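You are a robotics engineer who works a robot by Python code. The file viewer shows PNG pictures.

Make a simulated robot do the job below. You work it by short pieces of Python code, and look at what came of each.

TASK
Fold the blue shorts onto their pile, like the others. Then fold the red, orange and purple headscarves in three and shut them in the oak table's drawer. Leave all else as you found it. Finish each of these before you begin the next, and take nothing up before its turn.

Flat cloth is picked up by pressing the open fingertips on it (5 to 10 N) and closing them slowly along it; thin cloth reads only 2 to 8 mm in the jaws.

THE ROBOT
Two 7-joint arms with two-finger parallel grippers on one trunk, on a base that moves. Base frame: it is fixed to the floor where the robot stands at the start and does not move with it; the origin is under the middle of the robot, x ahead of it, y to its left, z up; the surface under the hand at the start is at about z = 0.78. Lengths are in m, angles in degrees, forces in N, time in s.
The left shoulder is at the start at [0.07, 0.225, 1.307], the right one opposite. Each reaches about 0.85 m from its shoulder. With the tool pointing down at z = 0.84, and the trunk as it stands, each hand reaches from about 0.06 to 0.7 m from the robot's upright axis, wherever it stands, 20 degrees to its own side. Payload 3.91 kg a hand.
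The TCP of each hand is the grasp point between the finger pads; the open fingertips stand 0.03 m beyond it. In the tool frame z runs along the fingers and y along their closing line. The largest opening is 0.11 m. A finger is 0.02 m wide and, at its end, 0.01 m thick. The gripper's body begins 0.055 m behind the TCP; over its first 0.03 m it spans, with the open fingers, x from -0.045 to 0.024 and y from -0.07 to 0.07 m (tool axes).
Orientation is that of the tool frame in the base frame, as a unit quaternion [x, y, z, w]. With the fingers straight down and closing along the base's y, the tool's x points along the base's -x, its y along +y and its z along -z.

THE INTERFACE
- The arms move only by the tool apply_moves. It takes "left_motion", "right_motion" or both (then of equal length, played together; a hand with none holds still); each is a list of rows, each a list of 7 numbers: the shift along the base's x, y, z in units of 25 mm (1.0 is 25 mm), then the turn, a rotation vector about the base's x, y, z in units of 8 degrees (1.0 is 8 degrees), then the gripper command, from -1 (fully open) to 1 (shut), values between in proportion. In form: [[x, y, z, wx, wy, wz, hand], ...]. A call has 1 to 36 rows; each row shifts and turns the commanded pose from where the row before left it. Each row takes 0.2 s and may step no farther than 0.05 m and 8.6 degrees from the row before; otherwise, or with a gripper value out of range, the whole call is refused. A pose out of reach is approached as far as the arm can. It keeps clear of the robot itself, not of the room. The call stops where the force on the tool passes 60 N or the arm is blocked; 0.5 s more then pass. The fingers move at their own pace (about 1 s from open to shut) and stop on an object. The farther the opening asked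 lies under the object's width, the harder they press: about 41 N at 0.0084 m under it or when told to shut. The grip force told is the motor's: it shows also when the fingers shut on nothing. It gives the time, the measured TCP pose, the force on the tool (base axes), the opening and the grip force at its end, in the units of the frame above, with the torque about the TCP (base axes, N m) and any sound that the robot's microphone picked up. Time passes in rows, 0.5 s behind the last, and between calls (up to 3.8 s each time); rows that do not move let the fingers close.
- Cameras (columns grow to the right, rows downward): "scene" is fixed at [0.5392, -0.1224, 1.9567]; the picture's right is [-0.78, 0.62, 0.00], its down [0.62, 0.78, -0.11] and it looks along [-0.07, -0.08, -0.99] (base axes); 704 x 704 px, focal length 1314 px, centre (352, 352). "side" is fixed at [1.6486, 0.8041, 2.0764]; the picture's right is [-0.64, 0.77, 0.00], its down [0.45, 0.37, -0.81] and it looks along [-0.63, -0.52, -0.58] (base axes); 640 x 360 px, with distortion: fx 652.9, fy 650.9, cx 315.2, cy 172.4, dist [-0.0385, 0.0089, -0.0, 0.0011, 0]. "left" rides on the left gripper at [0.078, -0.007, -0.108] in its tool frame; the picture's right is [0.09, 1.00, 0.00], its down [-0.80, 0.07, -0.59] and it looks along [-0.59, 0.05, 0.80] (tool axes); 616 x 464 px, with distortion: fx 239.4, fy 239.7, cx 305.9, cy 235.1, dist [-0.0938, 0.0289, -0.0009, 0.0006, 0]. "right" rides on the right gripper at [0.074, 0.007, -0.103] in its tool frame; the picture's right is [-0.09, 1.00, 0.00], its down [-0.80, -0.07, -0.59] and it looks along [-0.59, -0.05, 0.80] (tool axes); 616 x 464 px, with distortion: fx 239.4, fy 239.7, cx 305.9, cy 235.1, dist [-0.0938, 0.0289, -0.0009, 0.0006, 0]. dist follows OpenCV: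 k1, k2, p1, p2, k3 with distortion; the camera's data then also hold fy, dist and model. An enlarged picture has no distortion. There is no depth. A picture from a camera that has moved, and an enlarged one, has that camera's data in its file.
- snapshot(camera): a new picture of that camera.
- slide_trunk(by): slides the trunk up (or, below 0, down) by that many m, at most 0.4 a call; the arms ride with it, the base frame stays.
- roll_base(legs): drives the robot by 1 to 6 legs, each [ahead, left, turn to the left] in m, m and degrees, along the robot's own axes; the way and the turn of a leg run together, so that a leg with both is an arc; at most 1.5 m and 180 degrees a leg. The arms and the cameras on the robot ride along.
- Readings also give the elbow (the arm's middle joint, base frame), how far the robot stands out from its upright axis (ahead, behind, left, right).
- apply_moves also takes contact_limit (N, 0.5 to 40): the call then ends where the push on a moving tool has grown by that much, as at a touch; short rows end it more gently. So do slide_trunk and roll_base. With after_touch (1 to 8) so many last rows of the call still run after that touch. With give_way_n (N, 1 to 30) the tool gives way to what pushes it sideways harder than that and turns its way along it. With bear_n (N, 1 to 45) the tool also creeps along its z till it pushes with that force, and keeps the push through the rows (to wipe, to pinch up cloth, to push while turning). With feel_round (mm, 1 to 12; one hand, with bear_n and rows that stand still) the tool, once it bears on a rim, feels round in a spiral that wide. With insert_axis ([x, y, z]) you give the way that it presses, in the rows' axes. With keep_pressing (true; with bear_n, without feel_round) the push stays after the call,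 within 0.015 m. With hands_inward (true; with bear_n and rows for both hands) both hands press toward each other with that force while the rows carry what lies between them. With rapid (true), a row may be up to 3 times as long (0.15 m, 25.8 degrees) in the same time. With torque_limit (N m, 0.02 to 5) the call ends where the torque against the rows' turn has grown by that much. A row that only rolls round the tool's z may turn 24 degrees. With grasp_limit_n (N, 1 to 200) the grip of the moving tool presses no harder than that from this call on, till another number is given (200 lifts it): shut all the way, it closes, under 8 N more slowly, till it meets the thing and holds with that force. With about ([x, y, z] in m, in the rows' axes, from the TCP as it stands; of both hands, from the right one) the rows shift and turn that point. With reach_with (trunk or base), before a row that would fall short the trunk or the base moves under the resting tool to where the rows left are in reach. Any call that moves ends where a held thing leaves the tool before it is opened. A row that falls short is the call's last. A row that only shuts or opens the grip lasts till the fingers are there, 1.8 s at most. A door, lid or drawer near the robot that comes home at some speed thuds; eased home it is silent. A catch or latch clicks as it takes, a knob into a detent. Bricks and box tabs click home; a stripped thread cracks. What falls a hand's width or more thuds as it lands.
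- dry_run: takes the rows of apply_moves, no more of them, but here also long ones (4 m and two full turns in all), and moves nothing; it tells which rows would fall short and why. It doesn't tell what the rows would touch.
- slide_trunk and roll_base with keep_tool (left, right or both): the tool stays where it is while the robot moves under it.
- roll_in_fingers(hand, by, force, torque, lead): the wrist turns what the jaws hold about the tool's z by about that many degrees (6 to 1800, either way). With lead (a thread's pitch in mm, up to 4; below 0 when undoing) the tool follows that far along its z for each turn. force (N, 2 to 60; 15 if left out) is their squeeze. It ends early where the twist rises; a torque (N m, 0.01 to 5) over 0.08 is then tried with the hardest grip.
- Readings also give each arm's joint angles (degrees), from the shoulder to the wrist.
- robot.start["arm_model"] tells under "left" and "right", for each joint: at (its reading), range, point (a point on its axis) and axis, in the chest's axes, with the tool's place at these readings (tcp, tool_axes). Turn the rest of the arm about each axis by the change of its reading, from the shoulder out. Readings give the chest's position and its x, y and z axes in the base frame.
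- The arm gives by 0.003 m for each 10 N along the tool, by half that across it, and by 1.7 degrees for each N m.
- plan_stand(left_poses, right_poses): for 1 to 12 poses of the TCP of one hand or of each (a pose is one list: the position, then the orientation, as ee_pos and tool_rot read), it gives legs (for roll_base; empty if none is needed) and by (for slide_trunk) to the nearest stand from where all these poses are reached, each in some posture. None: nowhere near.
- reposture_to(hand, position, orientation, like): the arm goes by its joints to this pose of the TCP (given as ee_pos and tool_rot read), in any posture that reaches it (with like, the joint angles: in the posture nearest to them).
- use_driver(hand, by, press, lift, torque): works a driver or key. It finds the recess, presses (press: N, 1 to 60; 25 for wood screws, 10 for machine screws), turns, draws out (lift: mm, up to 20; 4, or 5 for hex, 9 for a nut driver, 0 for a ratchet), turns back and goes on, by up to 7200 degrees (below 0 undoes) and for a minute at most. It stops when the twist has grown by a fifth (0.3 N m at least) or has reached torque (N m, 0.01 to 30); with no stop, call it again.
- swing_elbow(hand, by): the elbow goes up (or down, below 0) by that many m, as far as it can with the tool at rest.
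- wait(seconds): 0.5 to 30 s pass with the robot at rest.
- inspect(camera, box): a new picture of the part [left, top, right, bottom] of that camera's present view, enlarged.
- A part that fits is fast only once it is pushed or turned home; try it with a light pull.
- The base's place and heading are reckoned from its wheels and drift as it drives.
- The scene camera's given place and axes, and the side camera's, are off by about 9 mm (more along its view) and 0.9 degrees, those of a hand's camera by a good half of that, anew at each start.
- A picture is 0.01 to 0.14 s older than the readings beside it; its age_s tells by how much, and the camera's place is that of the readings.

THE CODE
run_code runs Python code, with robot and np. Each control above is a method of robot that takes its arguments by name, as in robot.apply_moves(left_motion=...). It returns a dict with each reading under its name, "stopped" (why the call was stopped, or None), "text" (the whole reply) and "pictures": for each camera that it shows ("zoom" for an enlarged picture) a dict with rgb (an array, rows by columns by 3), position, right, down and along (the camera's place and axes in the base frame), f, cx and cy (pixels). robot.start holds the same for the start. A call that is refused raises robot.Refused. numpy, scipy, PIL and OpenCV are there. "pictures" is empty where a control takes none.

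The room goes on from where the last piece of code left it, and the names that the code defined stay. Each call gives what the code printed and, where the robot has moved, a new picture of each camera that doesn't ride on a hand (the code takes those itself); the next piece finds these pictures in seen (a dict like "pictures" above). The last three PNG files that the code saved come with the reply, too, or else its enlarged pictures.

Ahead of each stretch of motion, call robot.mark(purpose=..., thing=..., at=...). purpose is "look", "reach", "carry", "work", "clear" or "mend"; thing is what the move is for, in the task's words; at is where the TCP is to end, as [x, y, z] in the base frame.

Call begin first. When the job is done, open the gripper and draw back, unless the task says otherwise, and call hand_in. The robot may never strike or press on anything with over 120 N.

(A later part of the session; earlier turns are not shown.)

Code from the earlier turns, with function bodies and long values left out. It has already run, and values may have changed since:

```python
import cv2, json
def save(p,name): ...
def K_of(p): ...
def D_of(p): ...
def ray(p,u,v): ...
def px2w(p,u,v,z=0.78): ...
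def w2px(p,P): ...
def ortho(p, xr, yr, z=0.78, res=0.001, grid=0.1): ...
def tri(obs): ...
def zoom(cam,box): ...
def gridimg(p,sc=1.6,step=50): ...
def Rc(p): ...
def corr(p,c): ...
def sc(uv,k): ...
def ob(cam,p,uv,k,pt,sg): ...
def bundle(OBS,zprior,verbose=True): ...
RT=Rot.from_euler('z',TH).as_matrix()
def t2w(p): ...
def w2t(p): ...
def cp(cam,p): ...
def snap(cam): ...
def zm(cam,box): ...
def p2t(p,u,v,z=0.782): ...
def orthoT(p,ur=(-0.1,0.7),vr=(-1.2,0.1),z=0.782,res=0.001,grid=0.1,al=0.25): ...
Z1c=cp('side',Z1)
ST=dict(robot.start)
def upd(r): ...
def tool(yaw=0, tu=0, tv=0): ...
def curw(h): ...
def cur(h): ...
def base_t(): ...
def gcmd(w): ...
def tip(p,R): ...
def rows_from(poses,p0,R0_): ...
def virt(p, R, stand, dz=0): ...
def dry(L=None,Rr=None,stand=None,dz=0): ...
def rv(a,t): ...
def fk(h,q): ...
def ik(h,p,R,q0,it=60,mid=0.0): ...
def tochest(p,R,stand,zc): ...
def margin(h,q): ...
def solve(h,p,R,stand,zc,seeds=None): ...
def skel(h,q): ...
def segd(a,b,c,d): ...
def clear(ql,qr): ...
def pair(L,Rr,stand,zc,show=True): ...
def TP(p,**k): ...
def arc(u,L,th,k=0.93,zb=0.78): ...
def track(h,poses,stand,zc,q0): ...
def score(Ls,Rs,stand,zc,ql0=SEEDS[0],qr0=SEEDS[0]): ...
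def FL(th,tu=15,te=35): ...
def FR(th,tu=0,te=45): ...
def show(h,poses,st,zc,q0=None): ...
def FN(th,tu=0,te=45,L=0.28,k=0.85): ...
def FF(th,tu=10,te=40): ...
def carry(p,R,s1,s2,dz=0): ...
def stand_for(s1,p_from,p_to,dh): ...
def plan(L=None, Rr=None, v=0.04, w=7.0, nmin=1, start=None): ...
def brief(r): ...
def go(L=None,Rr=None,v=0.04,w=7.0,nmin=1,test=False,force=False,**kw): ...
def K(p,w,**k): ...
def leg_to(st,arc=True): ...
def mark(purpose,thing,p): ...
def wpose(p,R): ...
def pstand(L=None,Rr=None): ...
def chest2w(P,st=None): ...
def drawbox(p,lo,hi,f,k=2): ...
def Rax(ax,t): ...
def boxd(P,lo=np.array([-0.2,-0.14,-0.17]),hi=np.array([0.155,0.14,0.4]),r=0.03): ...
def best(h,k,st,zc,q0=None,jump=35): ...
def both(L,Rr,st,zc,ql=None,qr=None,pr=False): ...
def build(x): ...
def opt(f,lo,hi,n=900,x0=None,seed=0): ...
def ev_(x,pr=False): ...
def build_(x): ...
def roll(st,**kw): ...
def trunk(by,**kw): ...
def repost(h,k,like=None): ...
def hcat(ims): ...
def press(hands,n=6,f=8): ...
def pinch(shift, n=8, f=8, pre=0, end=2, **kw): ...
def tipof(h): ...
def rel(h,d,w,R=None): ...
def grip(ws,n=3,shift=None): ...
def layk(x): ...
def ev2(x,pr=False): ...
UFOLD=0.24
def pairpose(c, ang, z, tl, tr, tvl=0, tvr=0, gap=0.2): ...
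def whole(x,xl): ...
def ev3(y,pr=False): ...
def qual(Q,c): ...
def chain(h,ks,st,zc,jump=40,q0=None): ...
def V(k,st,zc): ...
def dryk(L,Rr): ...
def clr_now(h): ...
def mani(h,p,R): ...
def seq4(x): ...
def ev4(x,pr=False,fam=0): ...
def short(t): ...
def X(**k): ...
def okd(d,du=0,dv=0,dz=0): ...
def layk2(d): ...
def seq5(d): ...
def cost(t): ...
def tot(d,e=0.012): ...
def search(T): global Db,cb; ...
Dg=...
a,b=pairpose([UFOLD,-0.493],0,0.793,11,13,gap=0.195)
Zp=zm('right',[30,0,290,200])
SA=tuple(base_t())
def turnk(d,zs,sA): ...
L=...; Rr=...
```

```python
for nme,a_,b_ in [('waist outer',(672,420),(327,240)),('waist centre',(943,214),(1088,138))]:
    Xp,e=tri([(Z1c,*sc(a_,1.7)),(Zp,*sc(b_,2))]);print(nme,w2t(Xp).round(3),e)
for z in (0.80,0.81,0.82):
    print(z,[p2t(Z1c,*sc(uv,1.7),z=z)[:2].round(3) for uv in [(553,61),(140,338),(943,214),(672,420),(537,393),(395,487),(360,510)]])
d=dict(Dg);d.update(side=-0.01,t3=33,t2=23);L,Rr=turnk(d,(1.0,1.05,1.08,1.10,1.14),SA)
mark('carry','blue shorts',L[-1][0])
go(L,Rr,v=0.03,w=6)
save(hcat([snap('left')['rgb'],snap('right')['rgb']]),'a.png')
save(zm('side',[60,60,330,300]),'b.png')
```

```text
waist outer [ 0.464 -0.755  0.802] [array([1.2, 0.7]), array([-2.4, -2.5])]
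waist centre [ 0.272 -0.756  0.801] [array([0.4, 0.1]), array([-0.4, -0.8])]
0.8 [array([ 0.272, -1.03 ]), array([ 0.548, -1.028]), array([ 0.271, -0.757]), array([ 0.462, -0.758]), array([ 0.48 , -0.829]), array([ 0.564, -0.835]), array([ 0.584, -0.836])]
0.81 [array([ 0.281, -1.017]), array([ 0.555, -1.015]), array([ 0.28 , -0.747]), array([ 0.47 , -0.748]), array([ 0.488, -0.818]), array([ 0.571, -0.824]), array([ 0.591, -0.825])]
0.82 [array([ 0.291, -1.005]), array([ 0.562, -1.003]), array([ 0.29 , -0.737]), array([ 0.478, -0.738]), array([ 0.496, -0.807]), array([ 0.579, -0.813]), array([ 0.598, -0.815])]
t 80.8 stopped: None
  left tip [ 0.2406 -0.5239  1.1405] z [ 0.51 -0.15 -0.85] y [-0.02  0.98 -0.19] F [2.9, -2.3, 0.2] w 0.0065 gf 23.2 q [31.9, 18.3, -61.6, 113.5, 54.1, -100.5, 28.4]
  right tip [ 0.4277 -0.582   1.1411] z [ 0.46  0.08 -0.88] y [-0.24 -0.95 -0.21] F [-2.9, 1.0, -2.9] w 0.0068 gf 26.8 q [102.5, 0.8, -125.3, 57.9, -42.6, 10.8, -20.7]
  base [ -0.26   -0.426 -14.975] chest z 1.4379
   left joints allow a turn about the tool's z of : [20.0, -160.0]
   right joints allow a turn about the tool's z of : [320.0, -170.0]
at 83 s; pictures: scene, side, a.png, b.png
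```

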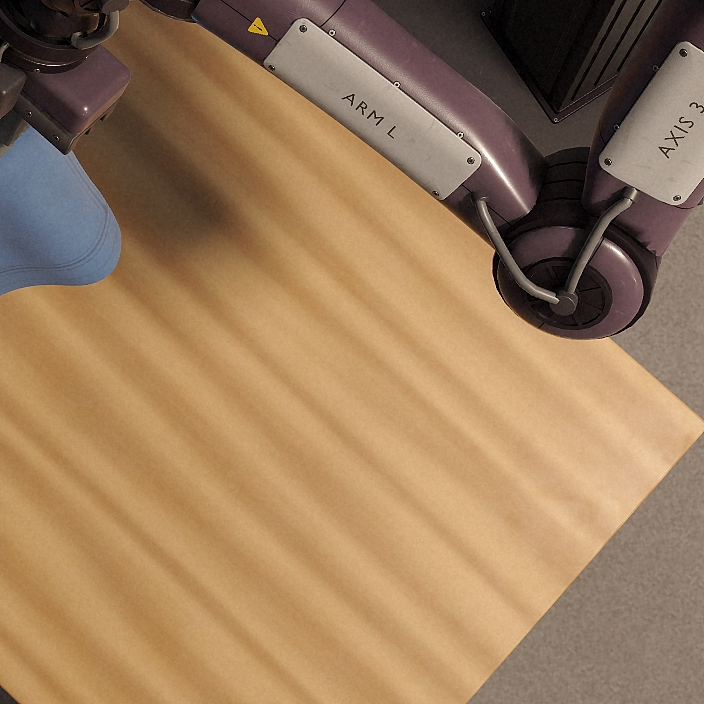

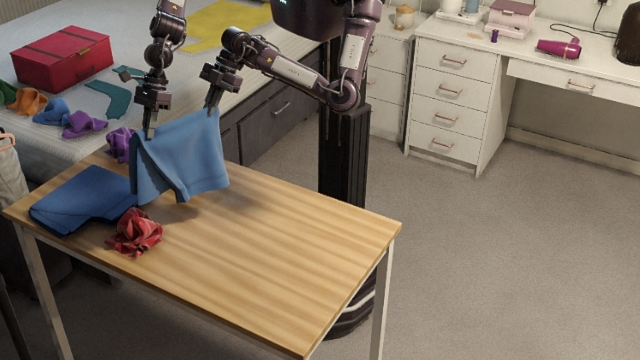

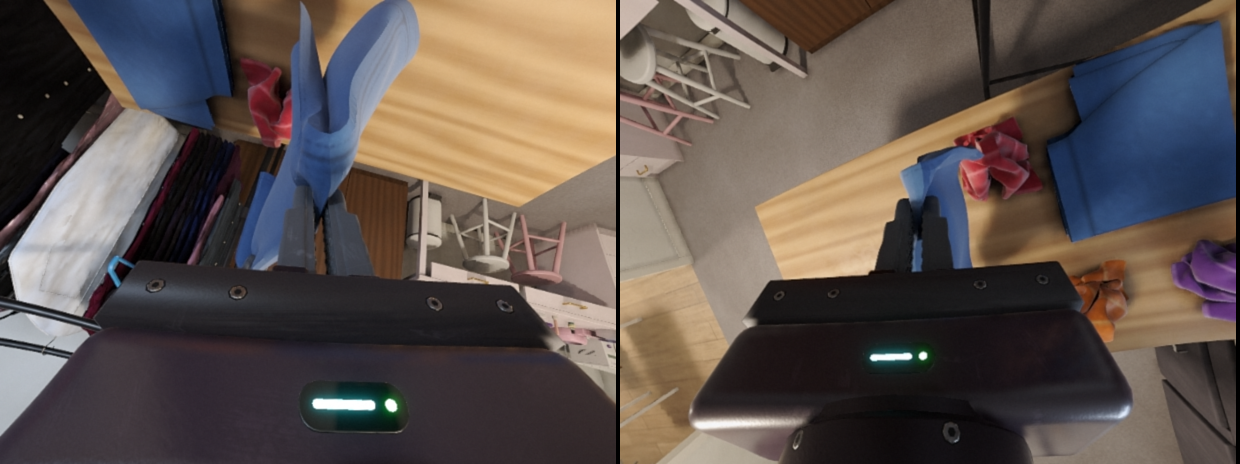

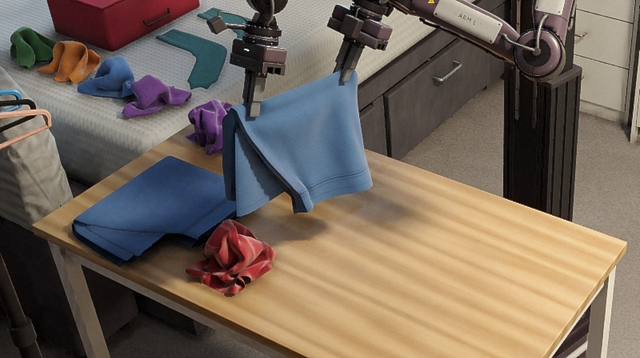

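```python
mark('carry','blue shorts',[0.31,-0.778,1.165])
roll((Dg['pu'],Dg['pv'],Dg['phd']))
pl=snap('left');pr_=snap('right')
save(hcat([pl['rgb'],pr_['rgb']]),'a.png')
save(zm('side',[0,40,270,280]),'b.png')
save(hcat([orthoT(p,(0.0,0.65),(-1.15,-0.55),z=0.801,res=0.001,grid=0.05) for p in (pl,pr_)]),'c.png')
```

```text
t 85.7 stopped: None
  left tip [ 0.3271 -0.7807  1.1402] z [ 0.53  0.   -0.85] y [-0.3   0.94 -0.18] F [3.4, -0.1, 1.4] w 0.0062 gf 22.8 q [31.9, 18.3, -61.6, 113.4, 54.1, -100.5, 28.3]
  right tip [ 0.5231 -0.7832  1.1403] z [ 0.42  0.21 -0.88] y [ 0.04 -0.98 -0.21] F [-4.6, 0.6, -0.4] w 0.0065 gf 26.6 q [102.5, 0.8, -125.3, 57.8, -42.6, 10.8, -20.7]
  base [-0.178 -0.829  1.825] chest z 1.4379
at 88 s; pictures: scene, side, a.png, b.png, c.png
```

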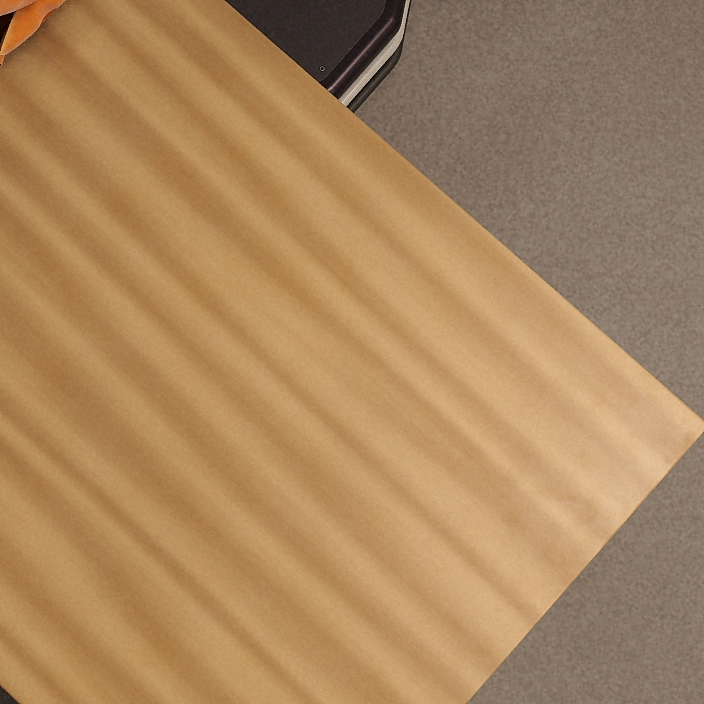

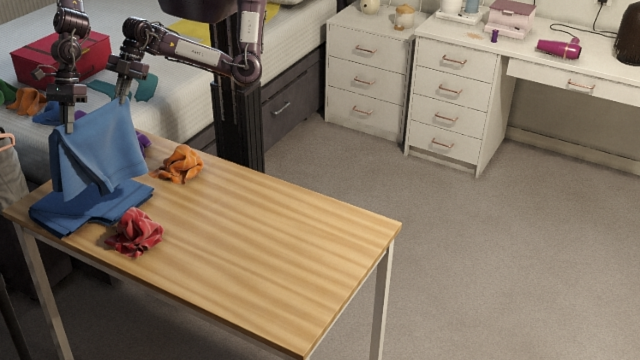

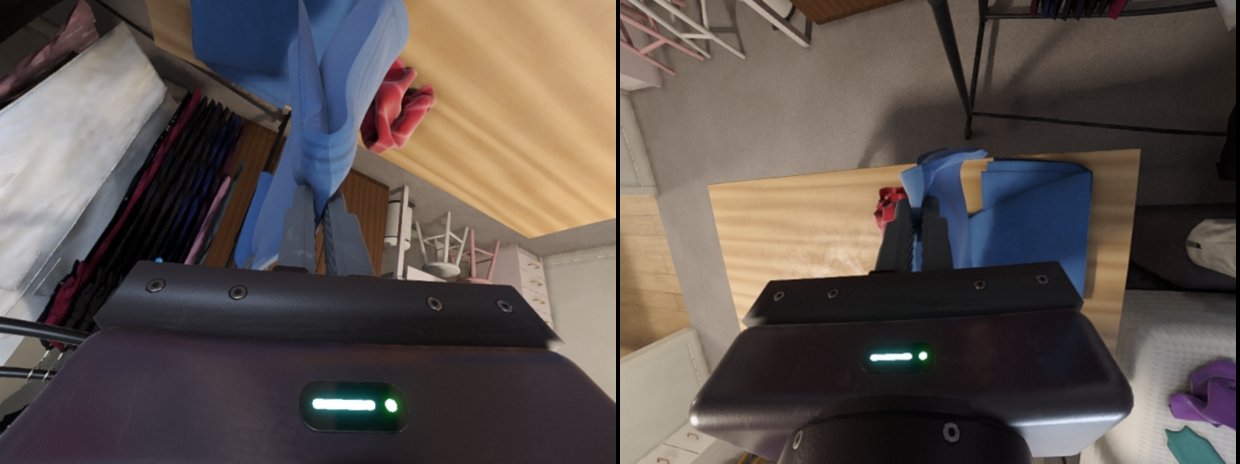

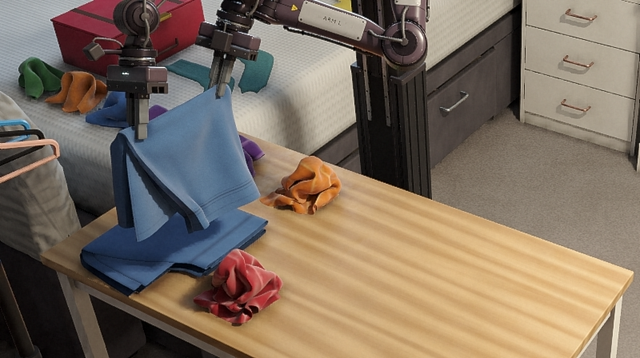

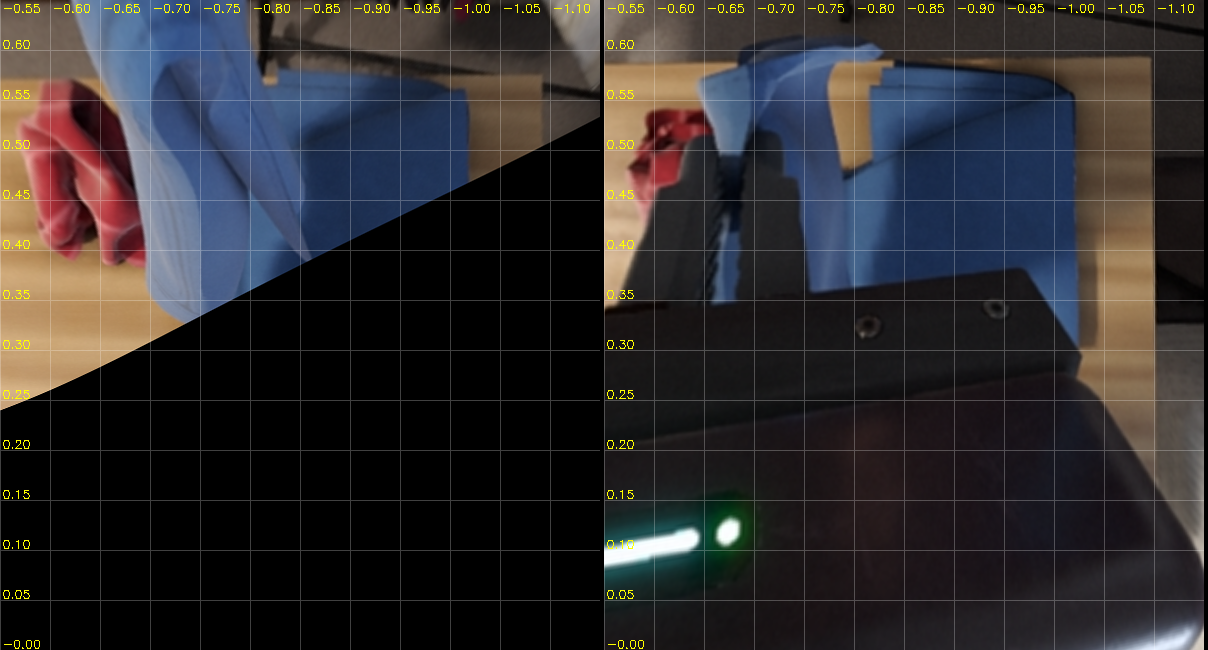

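```python
Zs=zm('side',[30,80,170,220]);Zq=zm('right',[260,120,400,225]);Zl=zm('left',[220,0,440,280])
save(cv2.resize(Zs['rgb'],None,fx=2,fy=2,interpolation=cv2.INTER_CUBIC),'a.png');save(cv2.resize(Zq['rgb'],None,fx=2,fy=2,interpolation=cv2.INTER_CUBIC),'b.png');save(cv2.resize(Zl['rgb'],None,fx=2,fy=2,interpolation=cv2.INTER_CUBIC),'c.png')
```

```text
at 90 s; pictures: a.png, b.png, c.png
```

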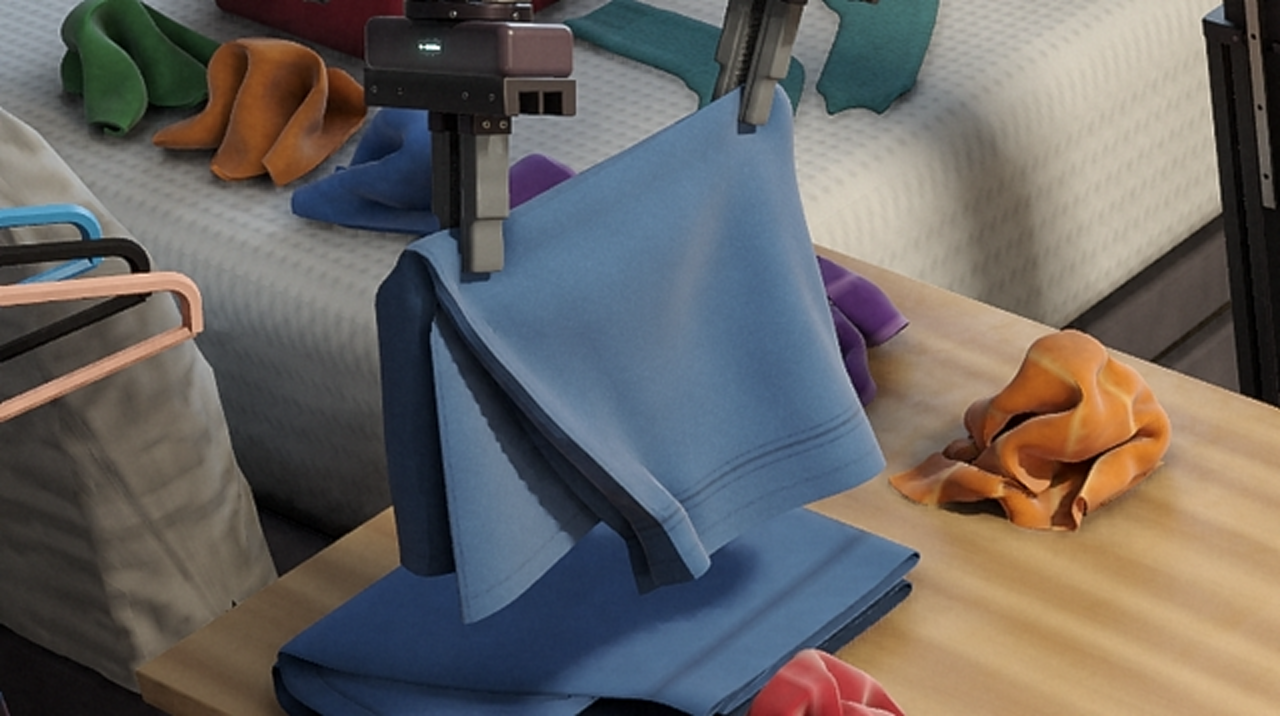

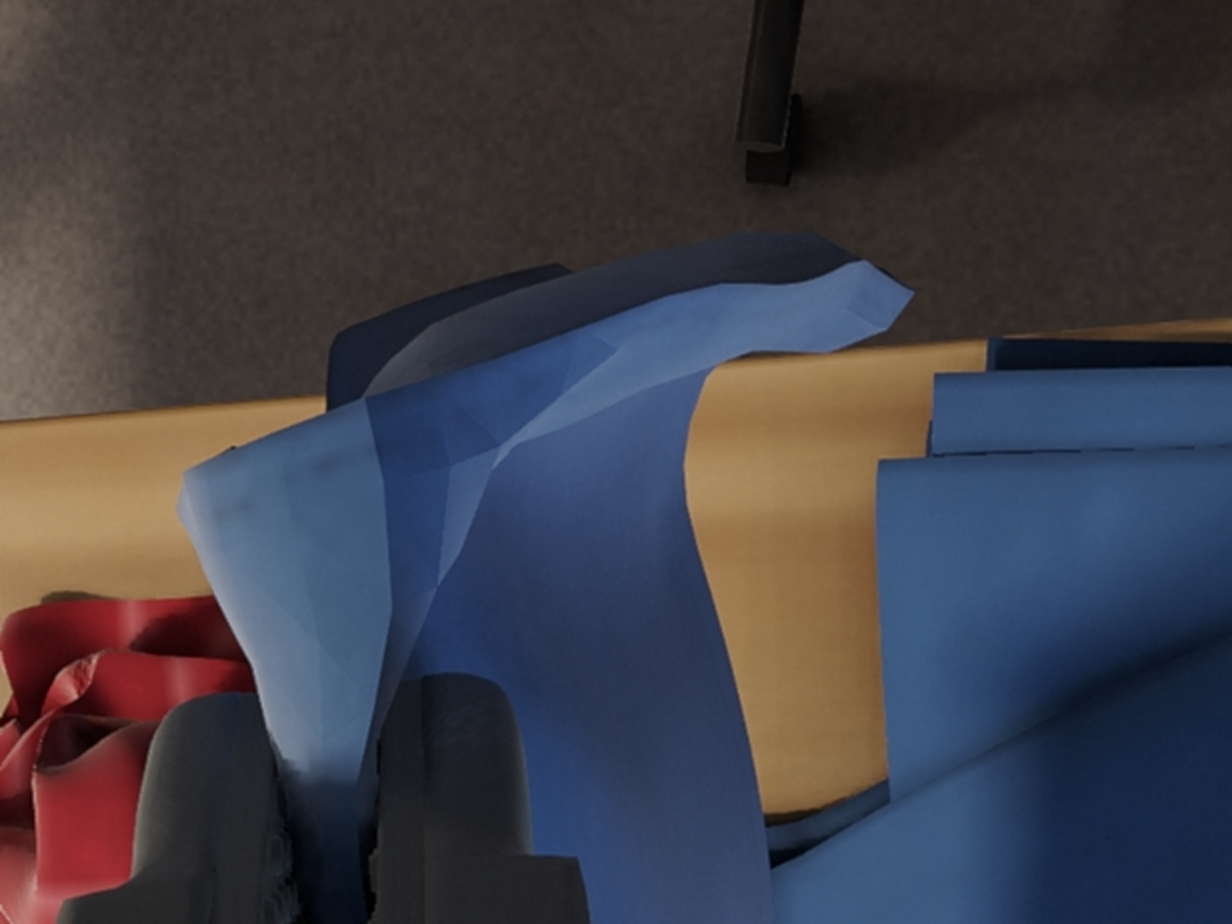

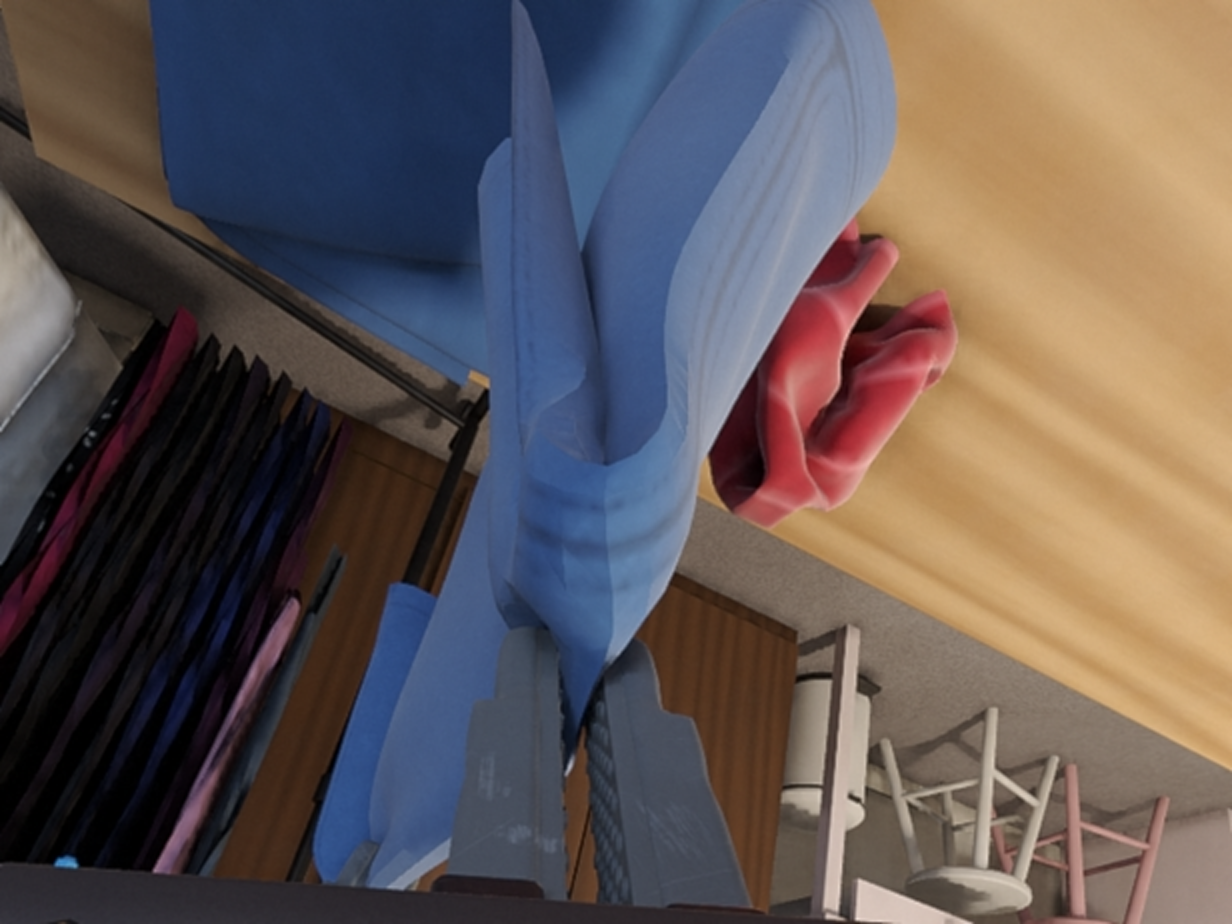

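```python
def shift_cam(p,d): q=dict(p);q['position']=np.array(p['position'])+RT@np.array(d);return q
Zs_=shift_cam(Zs,[0,0.01,0])
for nme,o in [('inner leg corner',[(Zs_,*sc((465,622),2)),(Zq,*sc((560,265),2))]),('inner leg corner b',[(Zs_,*sc((465,622),2)),(Zq,*sc((335,340),2))]),('outer leg corner',[(Zs_,*sc((401,567),2)),(Zq,*sc((912,293),2))]),('outer leg corner b',[(Zs_,*sc((401,567),2)),(Zq,*sc((690,470),2))]),('waist centre',[(Zs_,*sc((885,468),2)),(Zl,*sc((850,0),2))])]:
    Xp,e=tri(o);print(nme,w2t(Xp).round(3),e)
SP=tuple(base_t())
def laypath(tul=27,tur=22,tvl=-8,tvr=42,vend=-0.985,z0=1.04):
    L=[];Rr=[]
    for a_,(v,z) in zip((0.1,.25,.5,.75,1),((-0.785,0.995),(-0.82,0.955),(-0.885,0.90),(-0.945,0.855),(vend,0.826))):
        L.append(K([0.323,v,z],0,yaw=20*(1-a_),tu=32+(tul-32)*a_,tv=tvl*a_));Rr.append(K([0.518,v-0.004*a_,z+0.002],0,yaw=180,tu=25+(tur-25)*a_,tv=12+(tvr-12)*a_))
    return L,Rr
for zc_ in (1.34,1.32,1.30):
  for kw in [{},dict(tul=20),dict(tvl=0),dict(tur=15),dict(tvl=-14)]:
    L,Rr=laypath(**kw);print(zc_,kw,short(dryk([V(k,SP,zc_) for k in L],[V(k,SP,zc_) for k in Rr])))
```

```text
inner leg corner [ 0.59  -0.768  0.952] [array([-1.3,  0.3]), array([-2.5,  4. ])]
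inner leg corner b [ 0.591 -0.741  0.969] [array([12.2, -3.8]), array([ 19.4, -36.7])]
outer leg corner [ 0.58  -0.824  0.962] [array([-1. ,  0.2]), array([-2.2,  3.1])]
outer leg corner b [ 0.572 -0.802  0.972] [array([17.5, -4.8]), array([ 32.2, -54.4])]
waist centre [ 0.297 -0.748  0.884] [array([-6.5,  0.6]), array([13.8, -5.8])]
1.34 {} ok
1.34 {'tul': 20} ok
1.34 {'tvl': 0} ok
1.34 {'tur': 15} right row 5 (row 5: the arm is stretched; short by 0.019 m and 3.0 degrees; the last pose is in reach
1.34 {'tvl': -14} ok
1.32 {} ok
1.32 {'tul': 20} ok
1.32 {'tvl': 0} ok
1.32 {'tur': 15} right row 5 (row 5: the arm is stretched; short by 0.005 m and 1.0 degrees; the last pose is in reach
1.32 {'tvl': -14} ok
1.3 {} ok
1.3 {'tul': 20} ok
1.3 {'tvl': 0} ok
1.3 {'tur': 15} ok
1.3 {'tvl': -14} ok
at 90 s; pictures: scene, side
```

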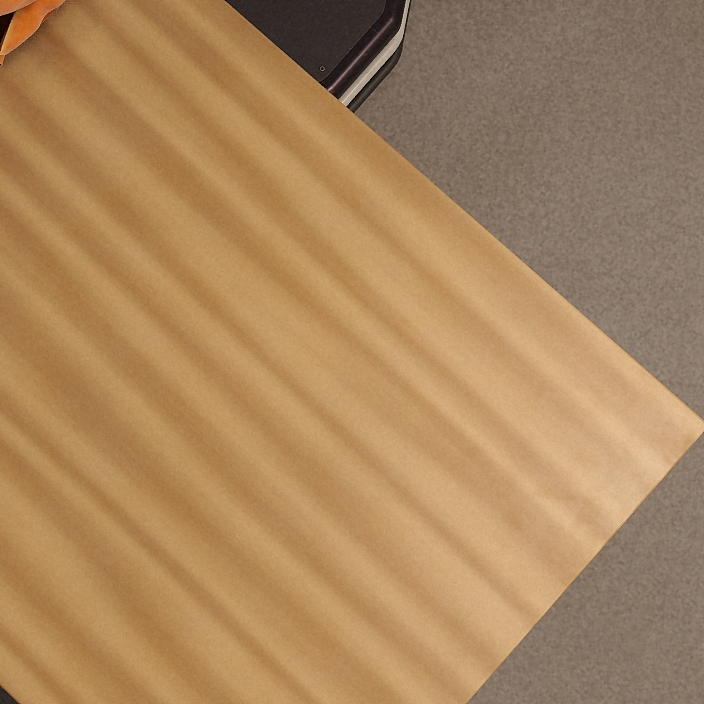

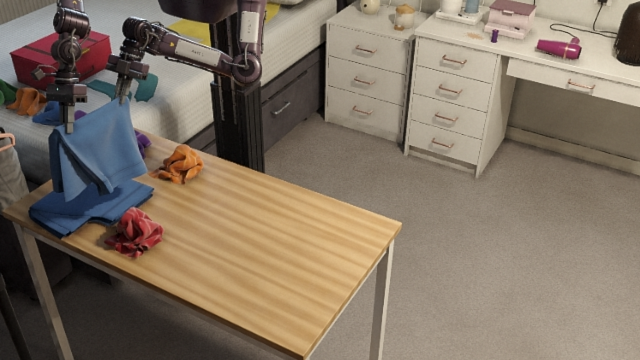

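```python
mark('carry','blue shorts',[0.313,-0.985,0.854])
trunk(-0.098)
def laypath(tul=20,tur=23,tvl=0,tvr=42,vend=-0.985):
    L=[];Rr=[]
    for a_,(v,z) in zip((0.12,.28,.55,.8,1),((-0.80,0.99),(-0.84,0.957),(-0.90,0.91),(-0.955,0.862),(vend,0.826))):
        L.append(K([0.323,v,z],0,yaw=20*(1-a_),tu=32+(tul-32)*a_,tv=tvl*a_));Rr.append(K([0.518,v-0.003*a_,z+0.002],0,yaw=180,tu=25+(tur-25)*a_,tv=12+(tvr-12)*a_))
    return L,Rr
pick=None
for tvl in (20,14,8,0,-8):
    L,Rr=laypath(tvl=tvl);out=plan(L,Rr,0.02,5);t=robot.dry_run(**{h+'_motion':rows_from(ps,*cur(h)) for h,ps in out.items()})['text'];print(tvl,short(t))
    if pick is None and 'every row' in t: pick=tvl
if pick is not None:
    L,Rr=laypath(tvl=pick);go(L,Rr,v=0.02,w=5)
save(hcat([snap('left')['rgb'],snap('right')['rgb']]),'a.png')
save(cv2.resize(zm('side',[0,110,210,270])['rgb'],None,fx=1.7,fy=1.7,interpolation=cv2.INTER_CUBIC),'b.png')
```

```text
t 92.1 stopped: None
  left tip [ 0.327  -0.7796  1.0429] z [ 0.53  0.   -0.85] y [-0.29  0.94 -0.19] F [2.2, -1.0, 2.4] w 0.0062 gf 23.0 q [31.9, 18.1, -61.4, 113.3, 54.1, -100.5, 27.9]
  right tip [ 0.5219 -0.7822  1.0436] z [ 0.42  0.21 -0.89] y [ 0.04 -0.98 -0.21] F [-1.8, 3.2, -1.7] w 0.0065 gf 26.1 q [102.3, 0.8, -124.8, 57.4, -43.2, 11.0, -21.1]
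  base [-0.178 -0.829  1.825] chest z 1.3397
20 left row 14, 15, 16, 17, 18, 19 (row 14: the arm would meet the robot's body; short by 0.009 m and 1
14 left row 15, 16, 17, 18, 19 (row 15: the arm would meet the robot's body; short by 0.009 m and 1.0 d
8 left row 16, 17, 18, 19 (row 16: the arm would meet the robot's body; short by 0.009 m and 1.0 degre
0 left row 18, 19 (row 18: the arm would meet the robot's body; short by 0.008 m and 1.0 degrees; no c
-8 ok
t 99.2 stopped: None
  left tip [ 0.3233 -0.9858  0.8293] z [ 0.36 -0.13 -0.93] y [ 0.02  0.99 -0.13] F [2.0, 4.1, 9.2] w 0.0068 gf 25.0 q [32.7, -9.7, -60.7, 58.6, -22.0, -64.0, 82.0]
  right tip [ 0.519  -0.989   0.8278] z [ 0.36  0.65 -0.67] y [ 0.14 -0.75 -0.65] F [-3.5, 2.8, 2.1] w 0.0065 gf 26.2 q [60.7, 18.2, -117.2, 19.5, 1.8, 45.3, -43.0]
  base [-0.178 -0.829  1.825] chest z 1.3401
   left joints allow a turn about the tool's z of : [200.0, 0.0]
   right joints allow a turn about the tool's z of : [230.0, -140.0]
at 99 s; pictures: scene, side, a.png, b.png
```

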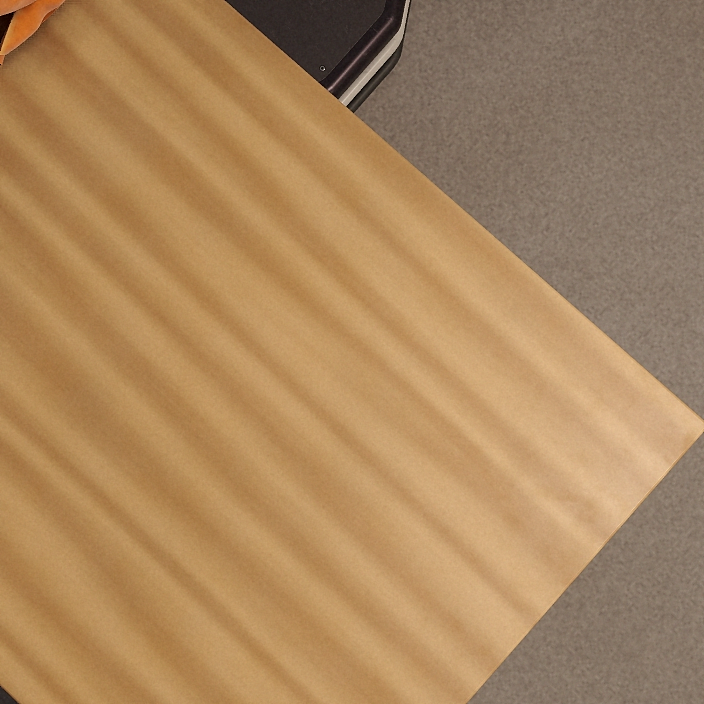

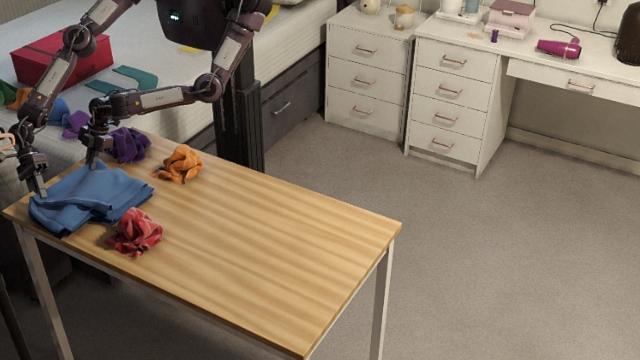

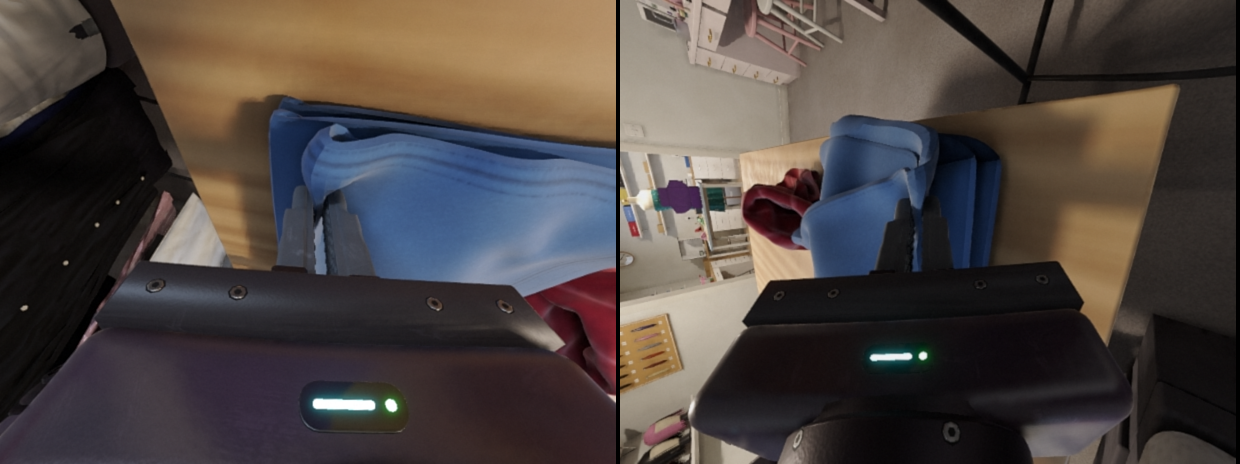

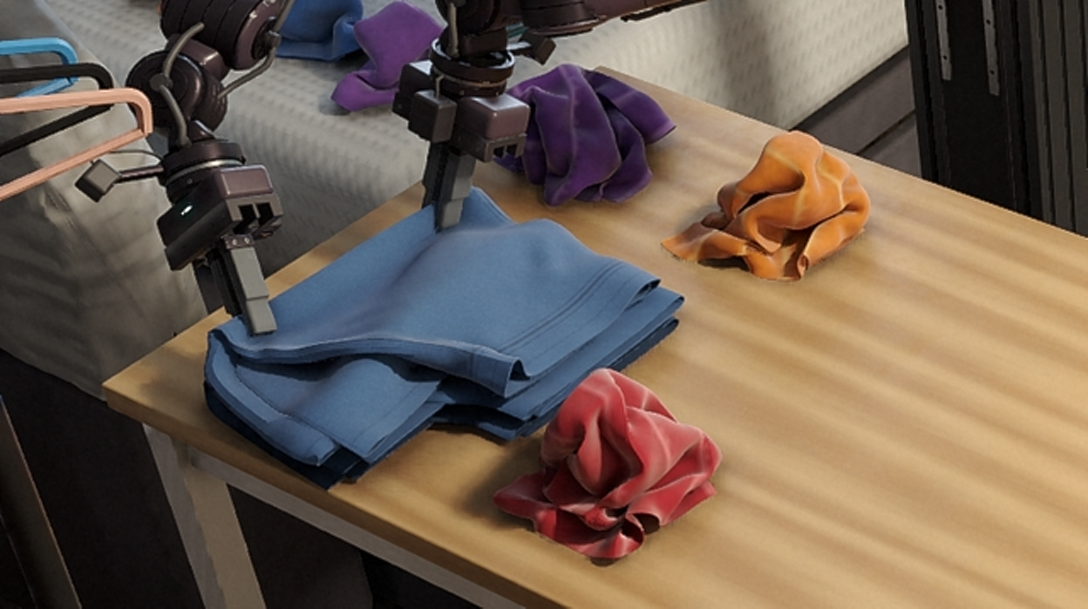

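```python
Zs=zm('side',[20,145,160,250]);save(cv2.resize(Zs['rgb'],None,fx=2,fy=2,interpolation=cv2.INTER_CUBIC),'a.png')
pl=snap('left');pr_=snap('right')
save(hcat([orthoT(p,(0.2,0.65),(-1.1,-0.7),z=0.815,res=0.0009,grid=0.05) for p in (pl,pr_,Zs)]),'c.png')
```

```text
at 99 s; pictures: a.png, c.png
```

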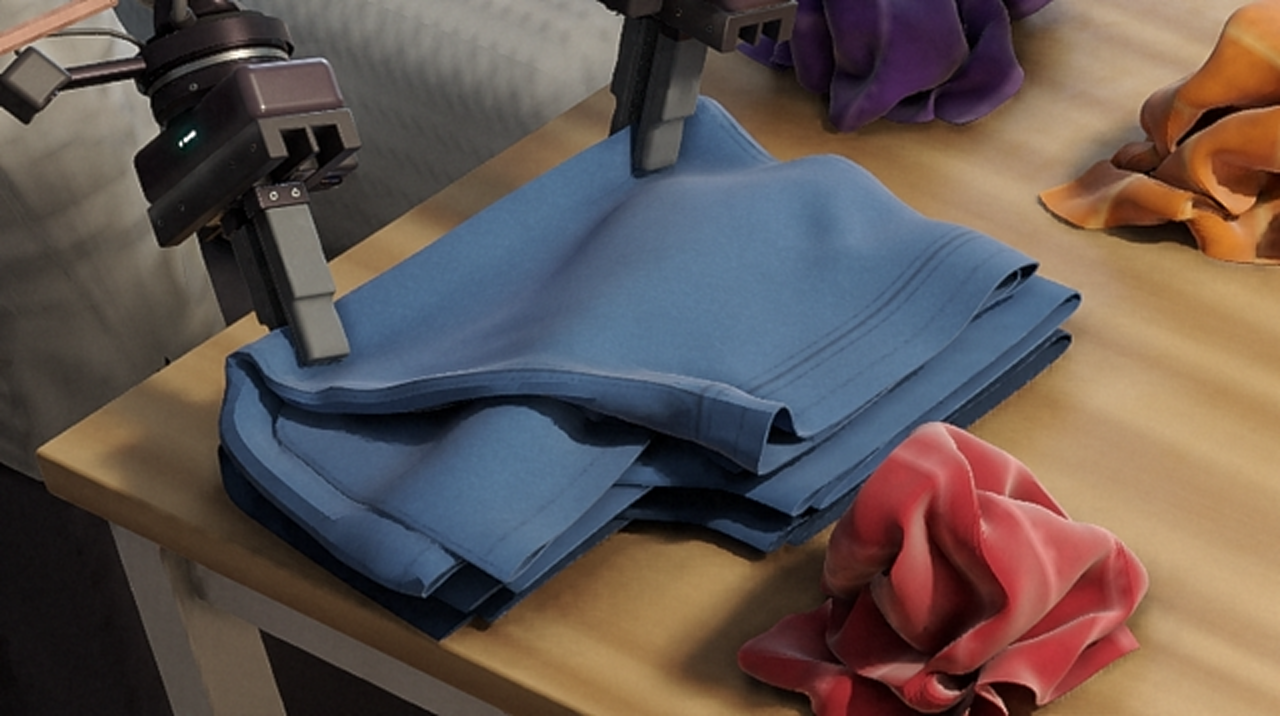

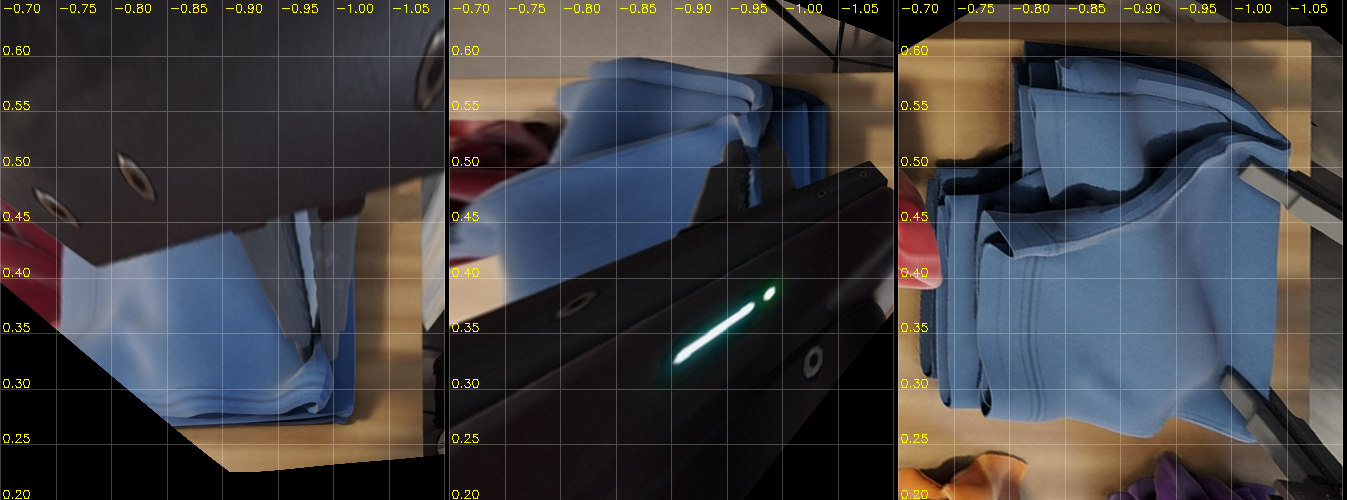

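```python
pick=None
for tvl in (-8,-12,-16,-20):
    L=[K([0.322,-0.995,0.835],0,tu=20,tv=(tvl-8)/2),K([0.322,-1.004,0.832],0,tu=20,tv=tvl)];Rr=[K([0.518,-0.997,0.834],0,yaw=180,tu=24,tv=42),K([0.518,-1.006,0.831],0,yaw=180,tu=25,tv=42)]
    out=plan(L,Rr,0.006,3);t=robot.dry_run(**{h+'_motion':rows_from(ps,*cur(h)) for h,ps in out.items()})['text'];print(tvl,short(t))
    if 'every row' in t: pick=tvl;break
if pick is not None:
    mark('carry','blue shorts',L[-1][0]);go(L,Rr,v=0.006,w=3)
Zs=zm('side',[20,145,160,250]);save(cv2.resize(Zs['rgb'],None,fx=2,fy=2,interpolation=cv2.INTER_CUBIC),'a.png')
save(hcat([snap('left')['rgb'],snap('right')['rgb']]),'b.png')
```

```text
-8 ok
t 101.3 stopped: None
  left tip [ 0.3226 -1.0035  0.83  ] z [ 0.34 -0.13 -0.93] y [ 0.03  0.99 -0.13] F [1.8, 4.0, 6.5] w 0.0068 gf 24.9 q [42.4, -12.6, -69.3, 51.0, -37.2, -56.7, 103.5]
  right tip [ 0.518  -1.0058  0.8297] z [ 0.38  0.65 -0.65] y [ 0.15 -0.74 -0.65] F [-3.6, 1.9, -1.6] w 0.0065 gf 26.0 q [61.4, 22.3, -116.7, 24.7, 3.2, 43.0, -43.7]
  base [-0.178 -0.829  1.825] chest z 1.3398
   left joints allow a turn about the tool's z of : [110.0, 0.0]
   right joints allow a turn about the tool's z of : [240.0, -150.0]
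at 101 s; pictures: scene, side, a.png, b.png
```

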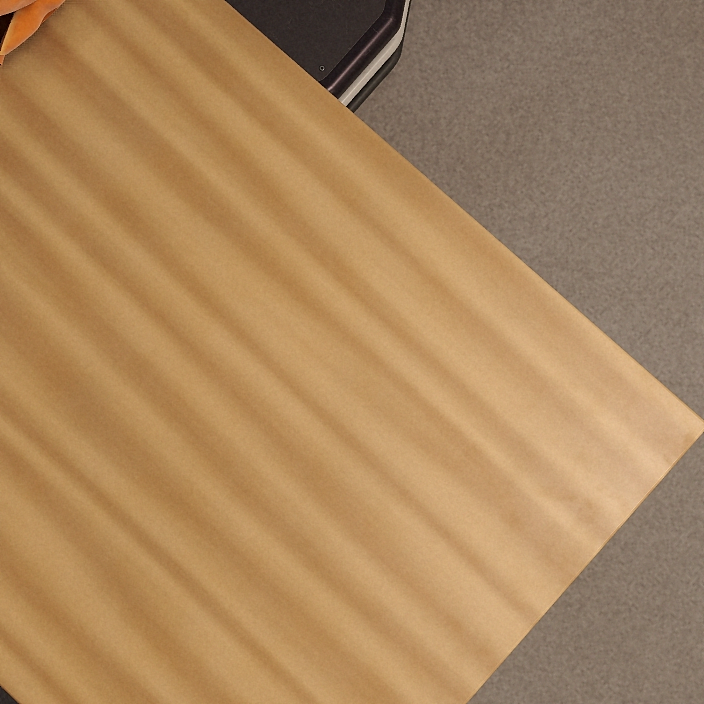

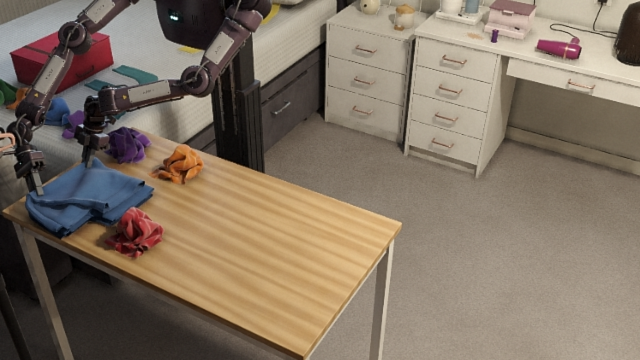

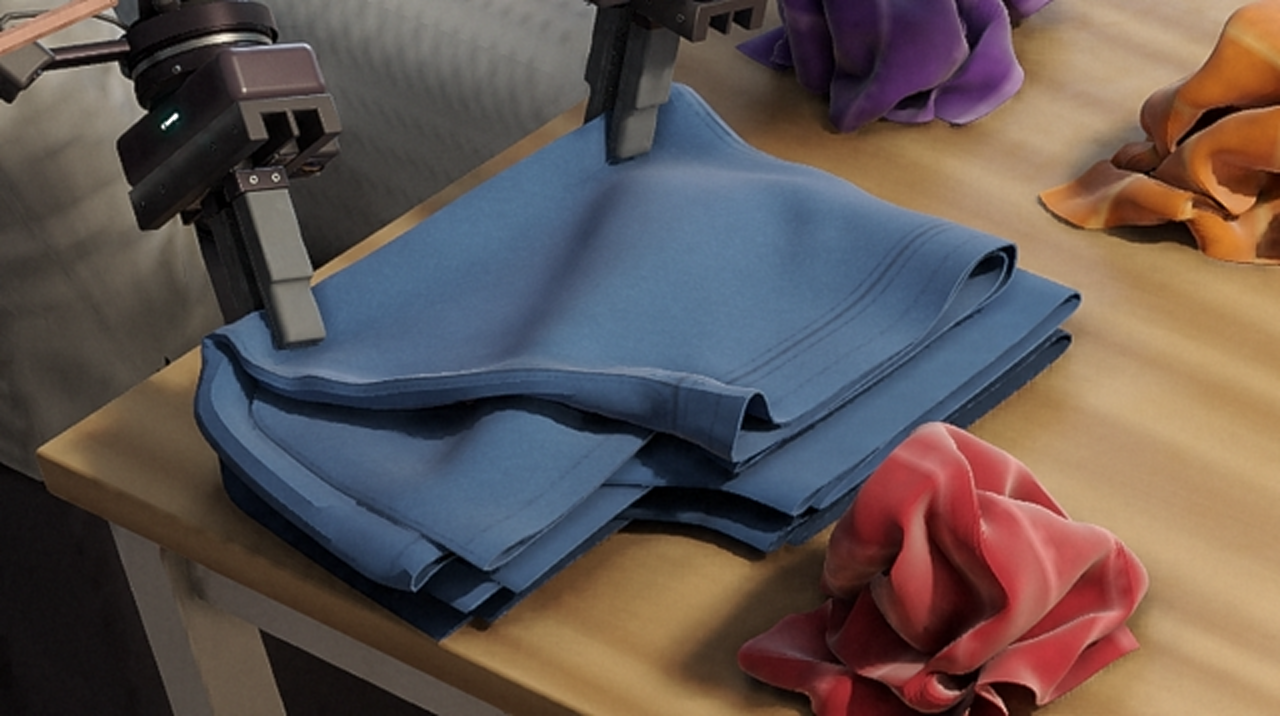

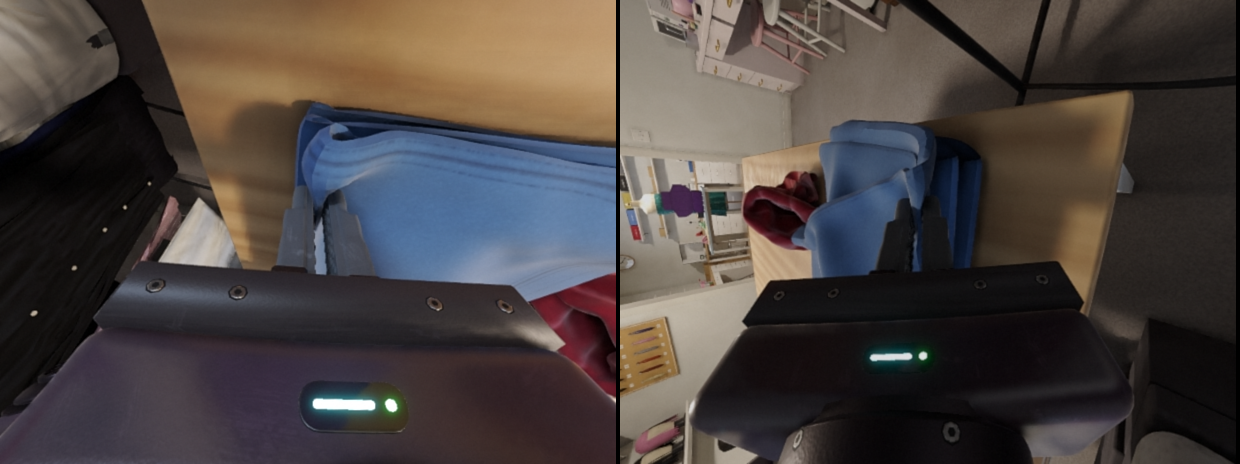

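```python
mark('clear','blue shorts',[0.28,-0.96,0.97])
grip({'left':0.045,'right':0.04},n=4,shift={'left':[0,0.0,0.008],'right':[0,0.004,0.013]})
L=[rel('left',[-0.012,0.003,0.035],0.045),K([0.29,-0.96,0.93],0.07,tu=24,tv=-8)]
Rr=[rel('right',[-0.016,-0.022,0.03],0.04),K([0.47,-1.03,0.95],0.07,yaw=180,tu=20,tv=25)]
go(L,Rr,v=0.025)
Zs=zm('side',[20,145,160,250]);save(cv2.resize(Zs['rgb'],None,fx=2,fy=2,interpolation=cv2.INTER_CUBIC),'a.png')
pl=snap('left');pr_=snap('right')
save(hcat([pl['rgb'],pr_['rgb']]),'b.png')
save(hcat([orthoT(p,(0.2,0.65),(-1.1,-0.7),z=0.815,res=0.0009,grid=0.05) for p in (pl,pr_,Zs)]),'c.png')
```

```text
t 103.2 stopped: None
  left tip [ 0.3206 -1.0031  0.8369] z [ 0.33 -0.14 -0.93] y [ 0.03  0.99 -0.14] F [0.3, -1.2, 0.8] w 0.0447 gf 0.0 q [41.9, -11.7, -67.6, 53.2, -39.2, -57.7, 103.8]
  right tip [ 0.5161 -1.0012  0.8432] z [ 0.39  0.65 -0.66] y [ 0.15 -0.75 -0.65] F [-0.2, 1.2, -2.4] w 0.0403 gf 0.8 q [65.3, 26.8, -118.2, 34.9, 2.2, 38.1, -43.9]
  base [-0.178 -0.829  1.825] chest z 1.3397
   left joints allow a turn about the tool's z of : [140.0, -10.0]
   right joints allow a turn about the tool's z of : [260.0, -170.0]
t 105.9 stopped: None
  left tip [ 0.2902 -0.9594  0.9295] z [ 0.4  -0.13 -0.91] y [ 0.03  0.99 -0.14] F [0.4, -1.4, 1.8] w 0.0697 gf 0.2 q [32.2, -3.6, -54.6, 83.0, -56.5, -78.6, 111.5]
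  right tip [ 0.4703 -1.0297  0.9499] z [ 0.33  0.41 -0.85] y [ 0.07 -0.91 -0.41] F [-1.3, 1.0, -1.6] w 0.0705 gf 0.2 q [94.3, 43.5, -126.0, 76.1, -26.1, 16.6, -45.6]
  base [-0.178 -0.829  1.825] chest z 1.3397
   left joints allow a turn about the tool's z of : [330.0, -130.0]
   right joints allow a turn about the tool's z of : [340.0, -140.0]
at 106 s; pictures: scene, side, a.png, b.png, c.png
```

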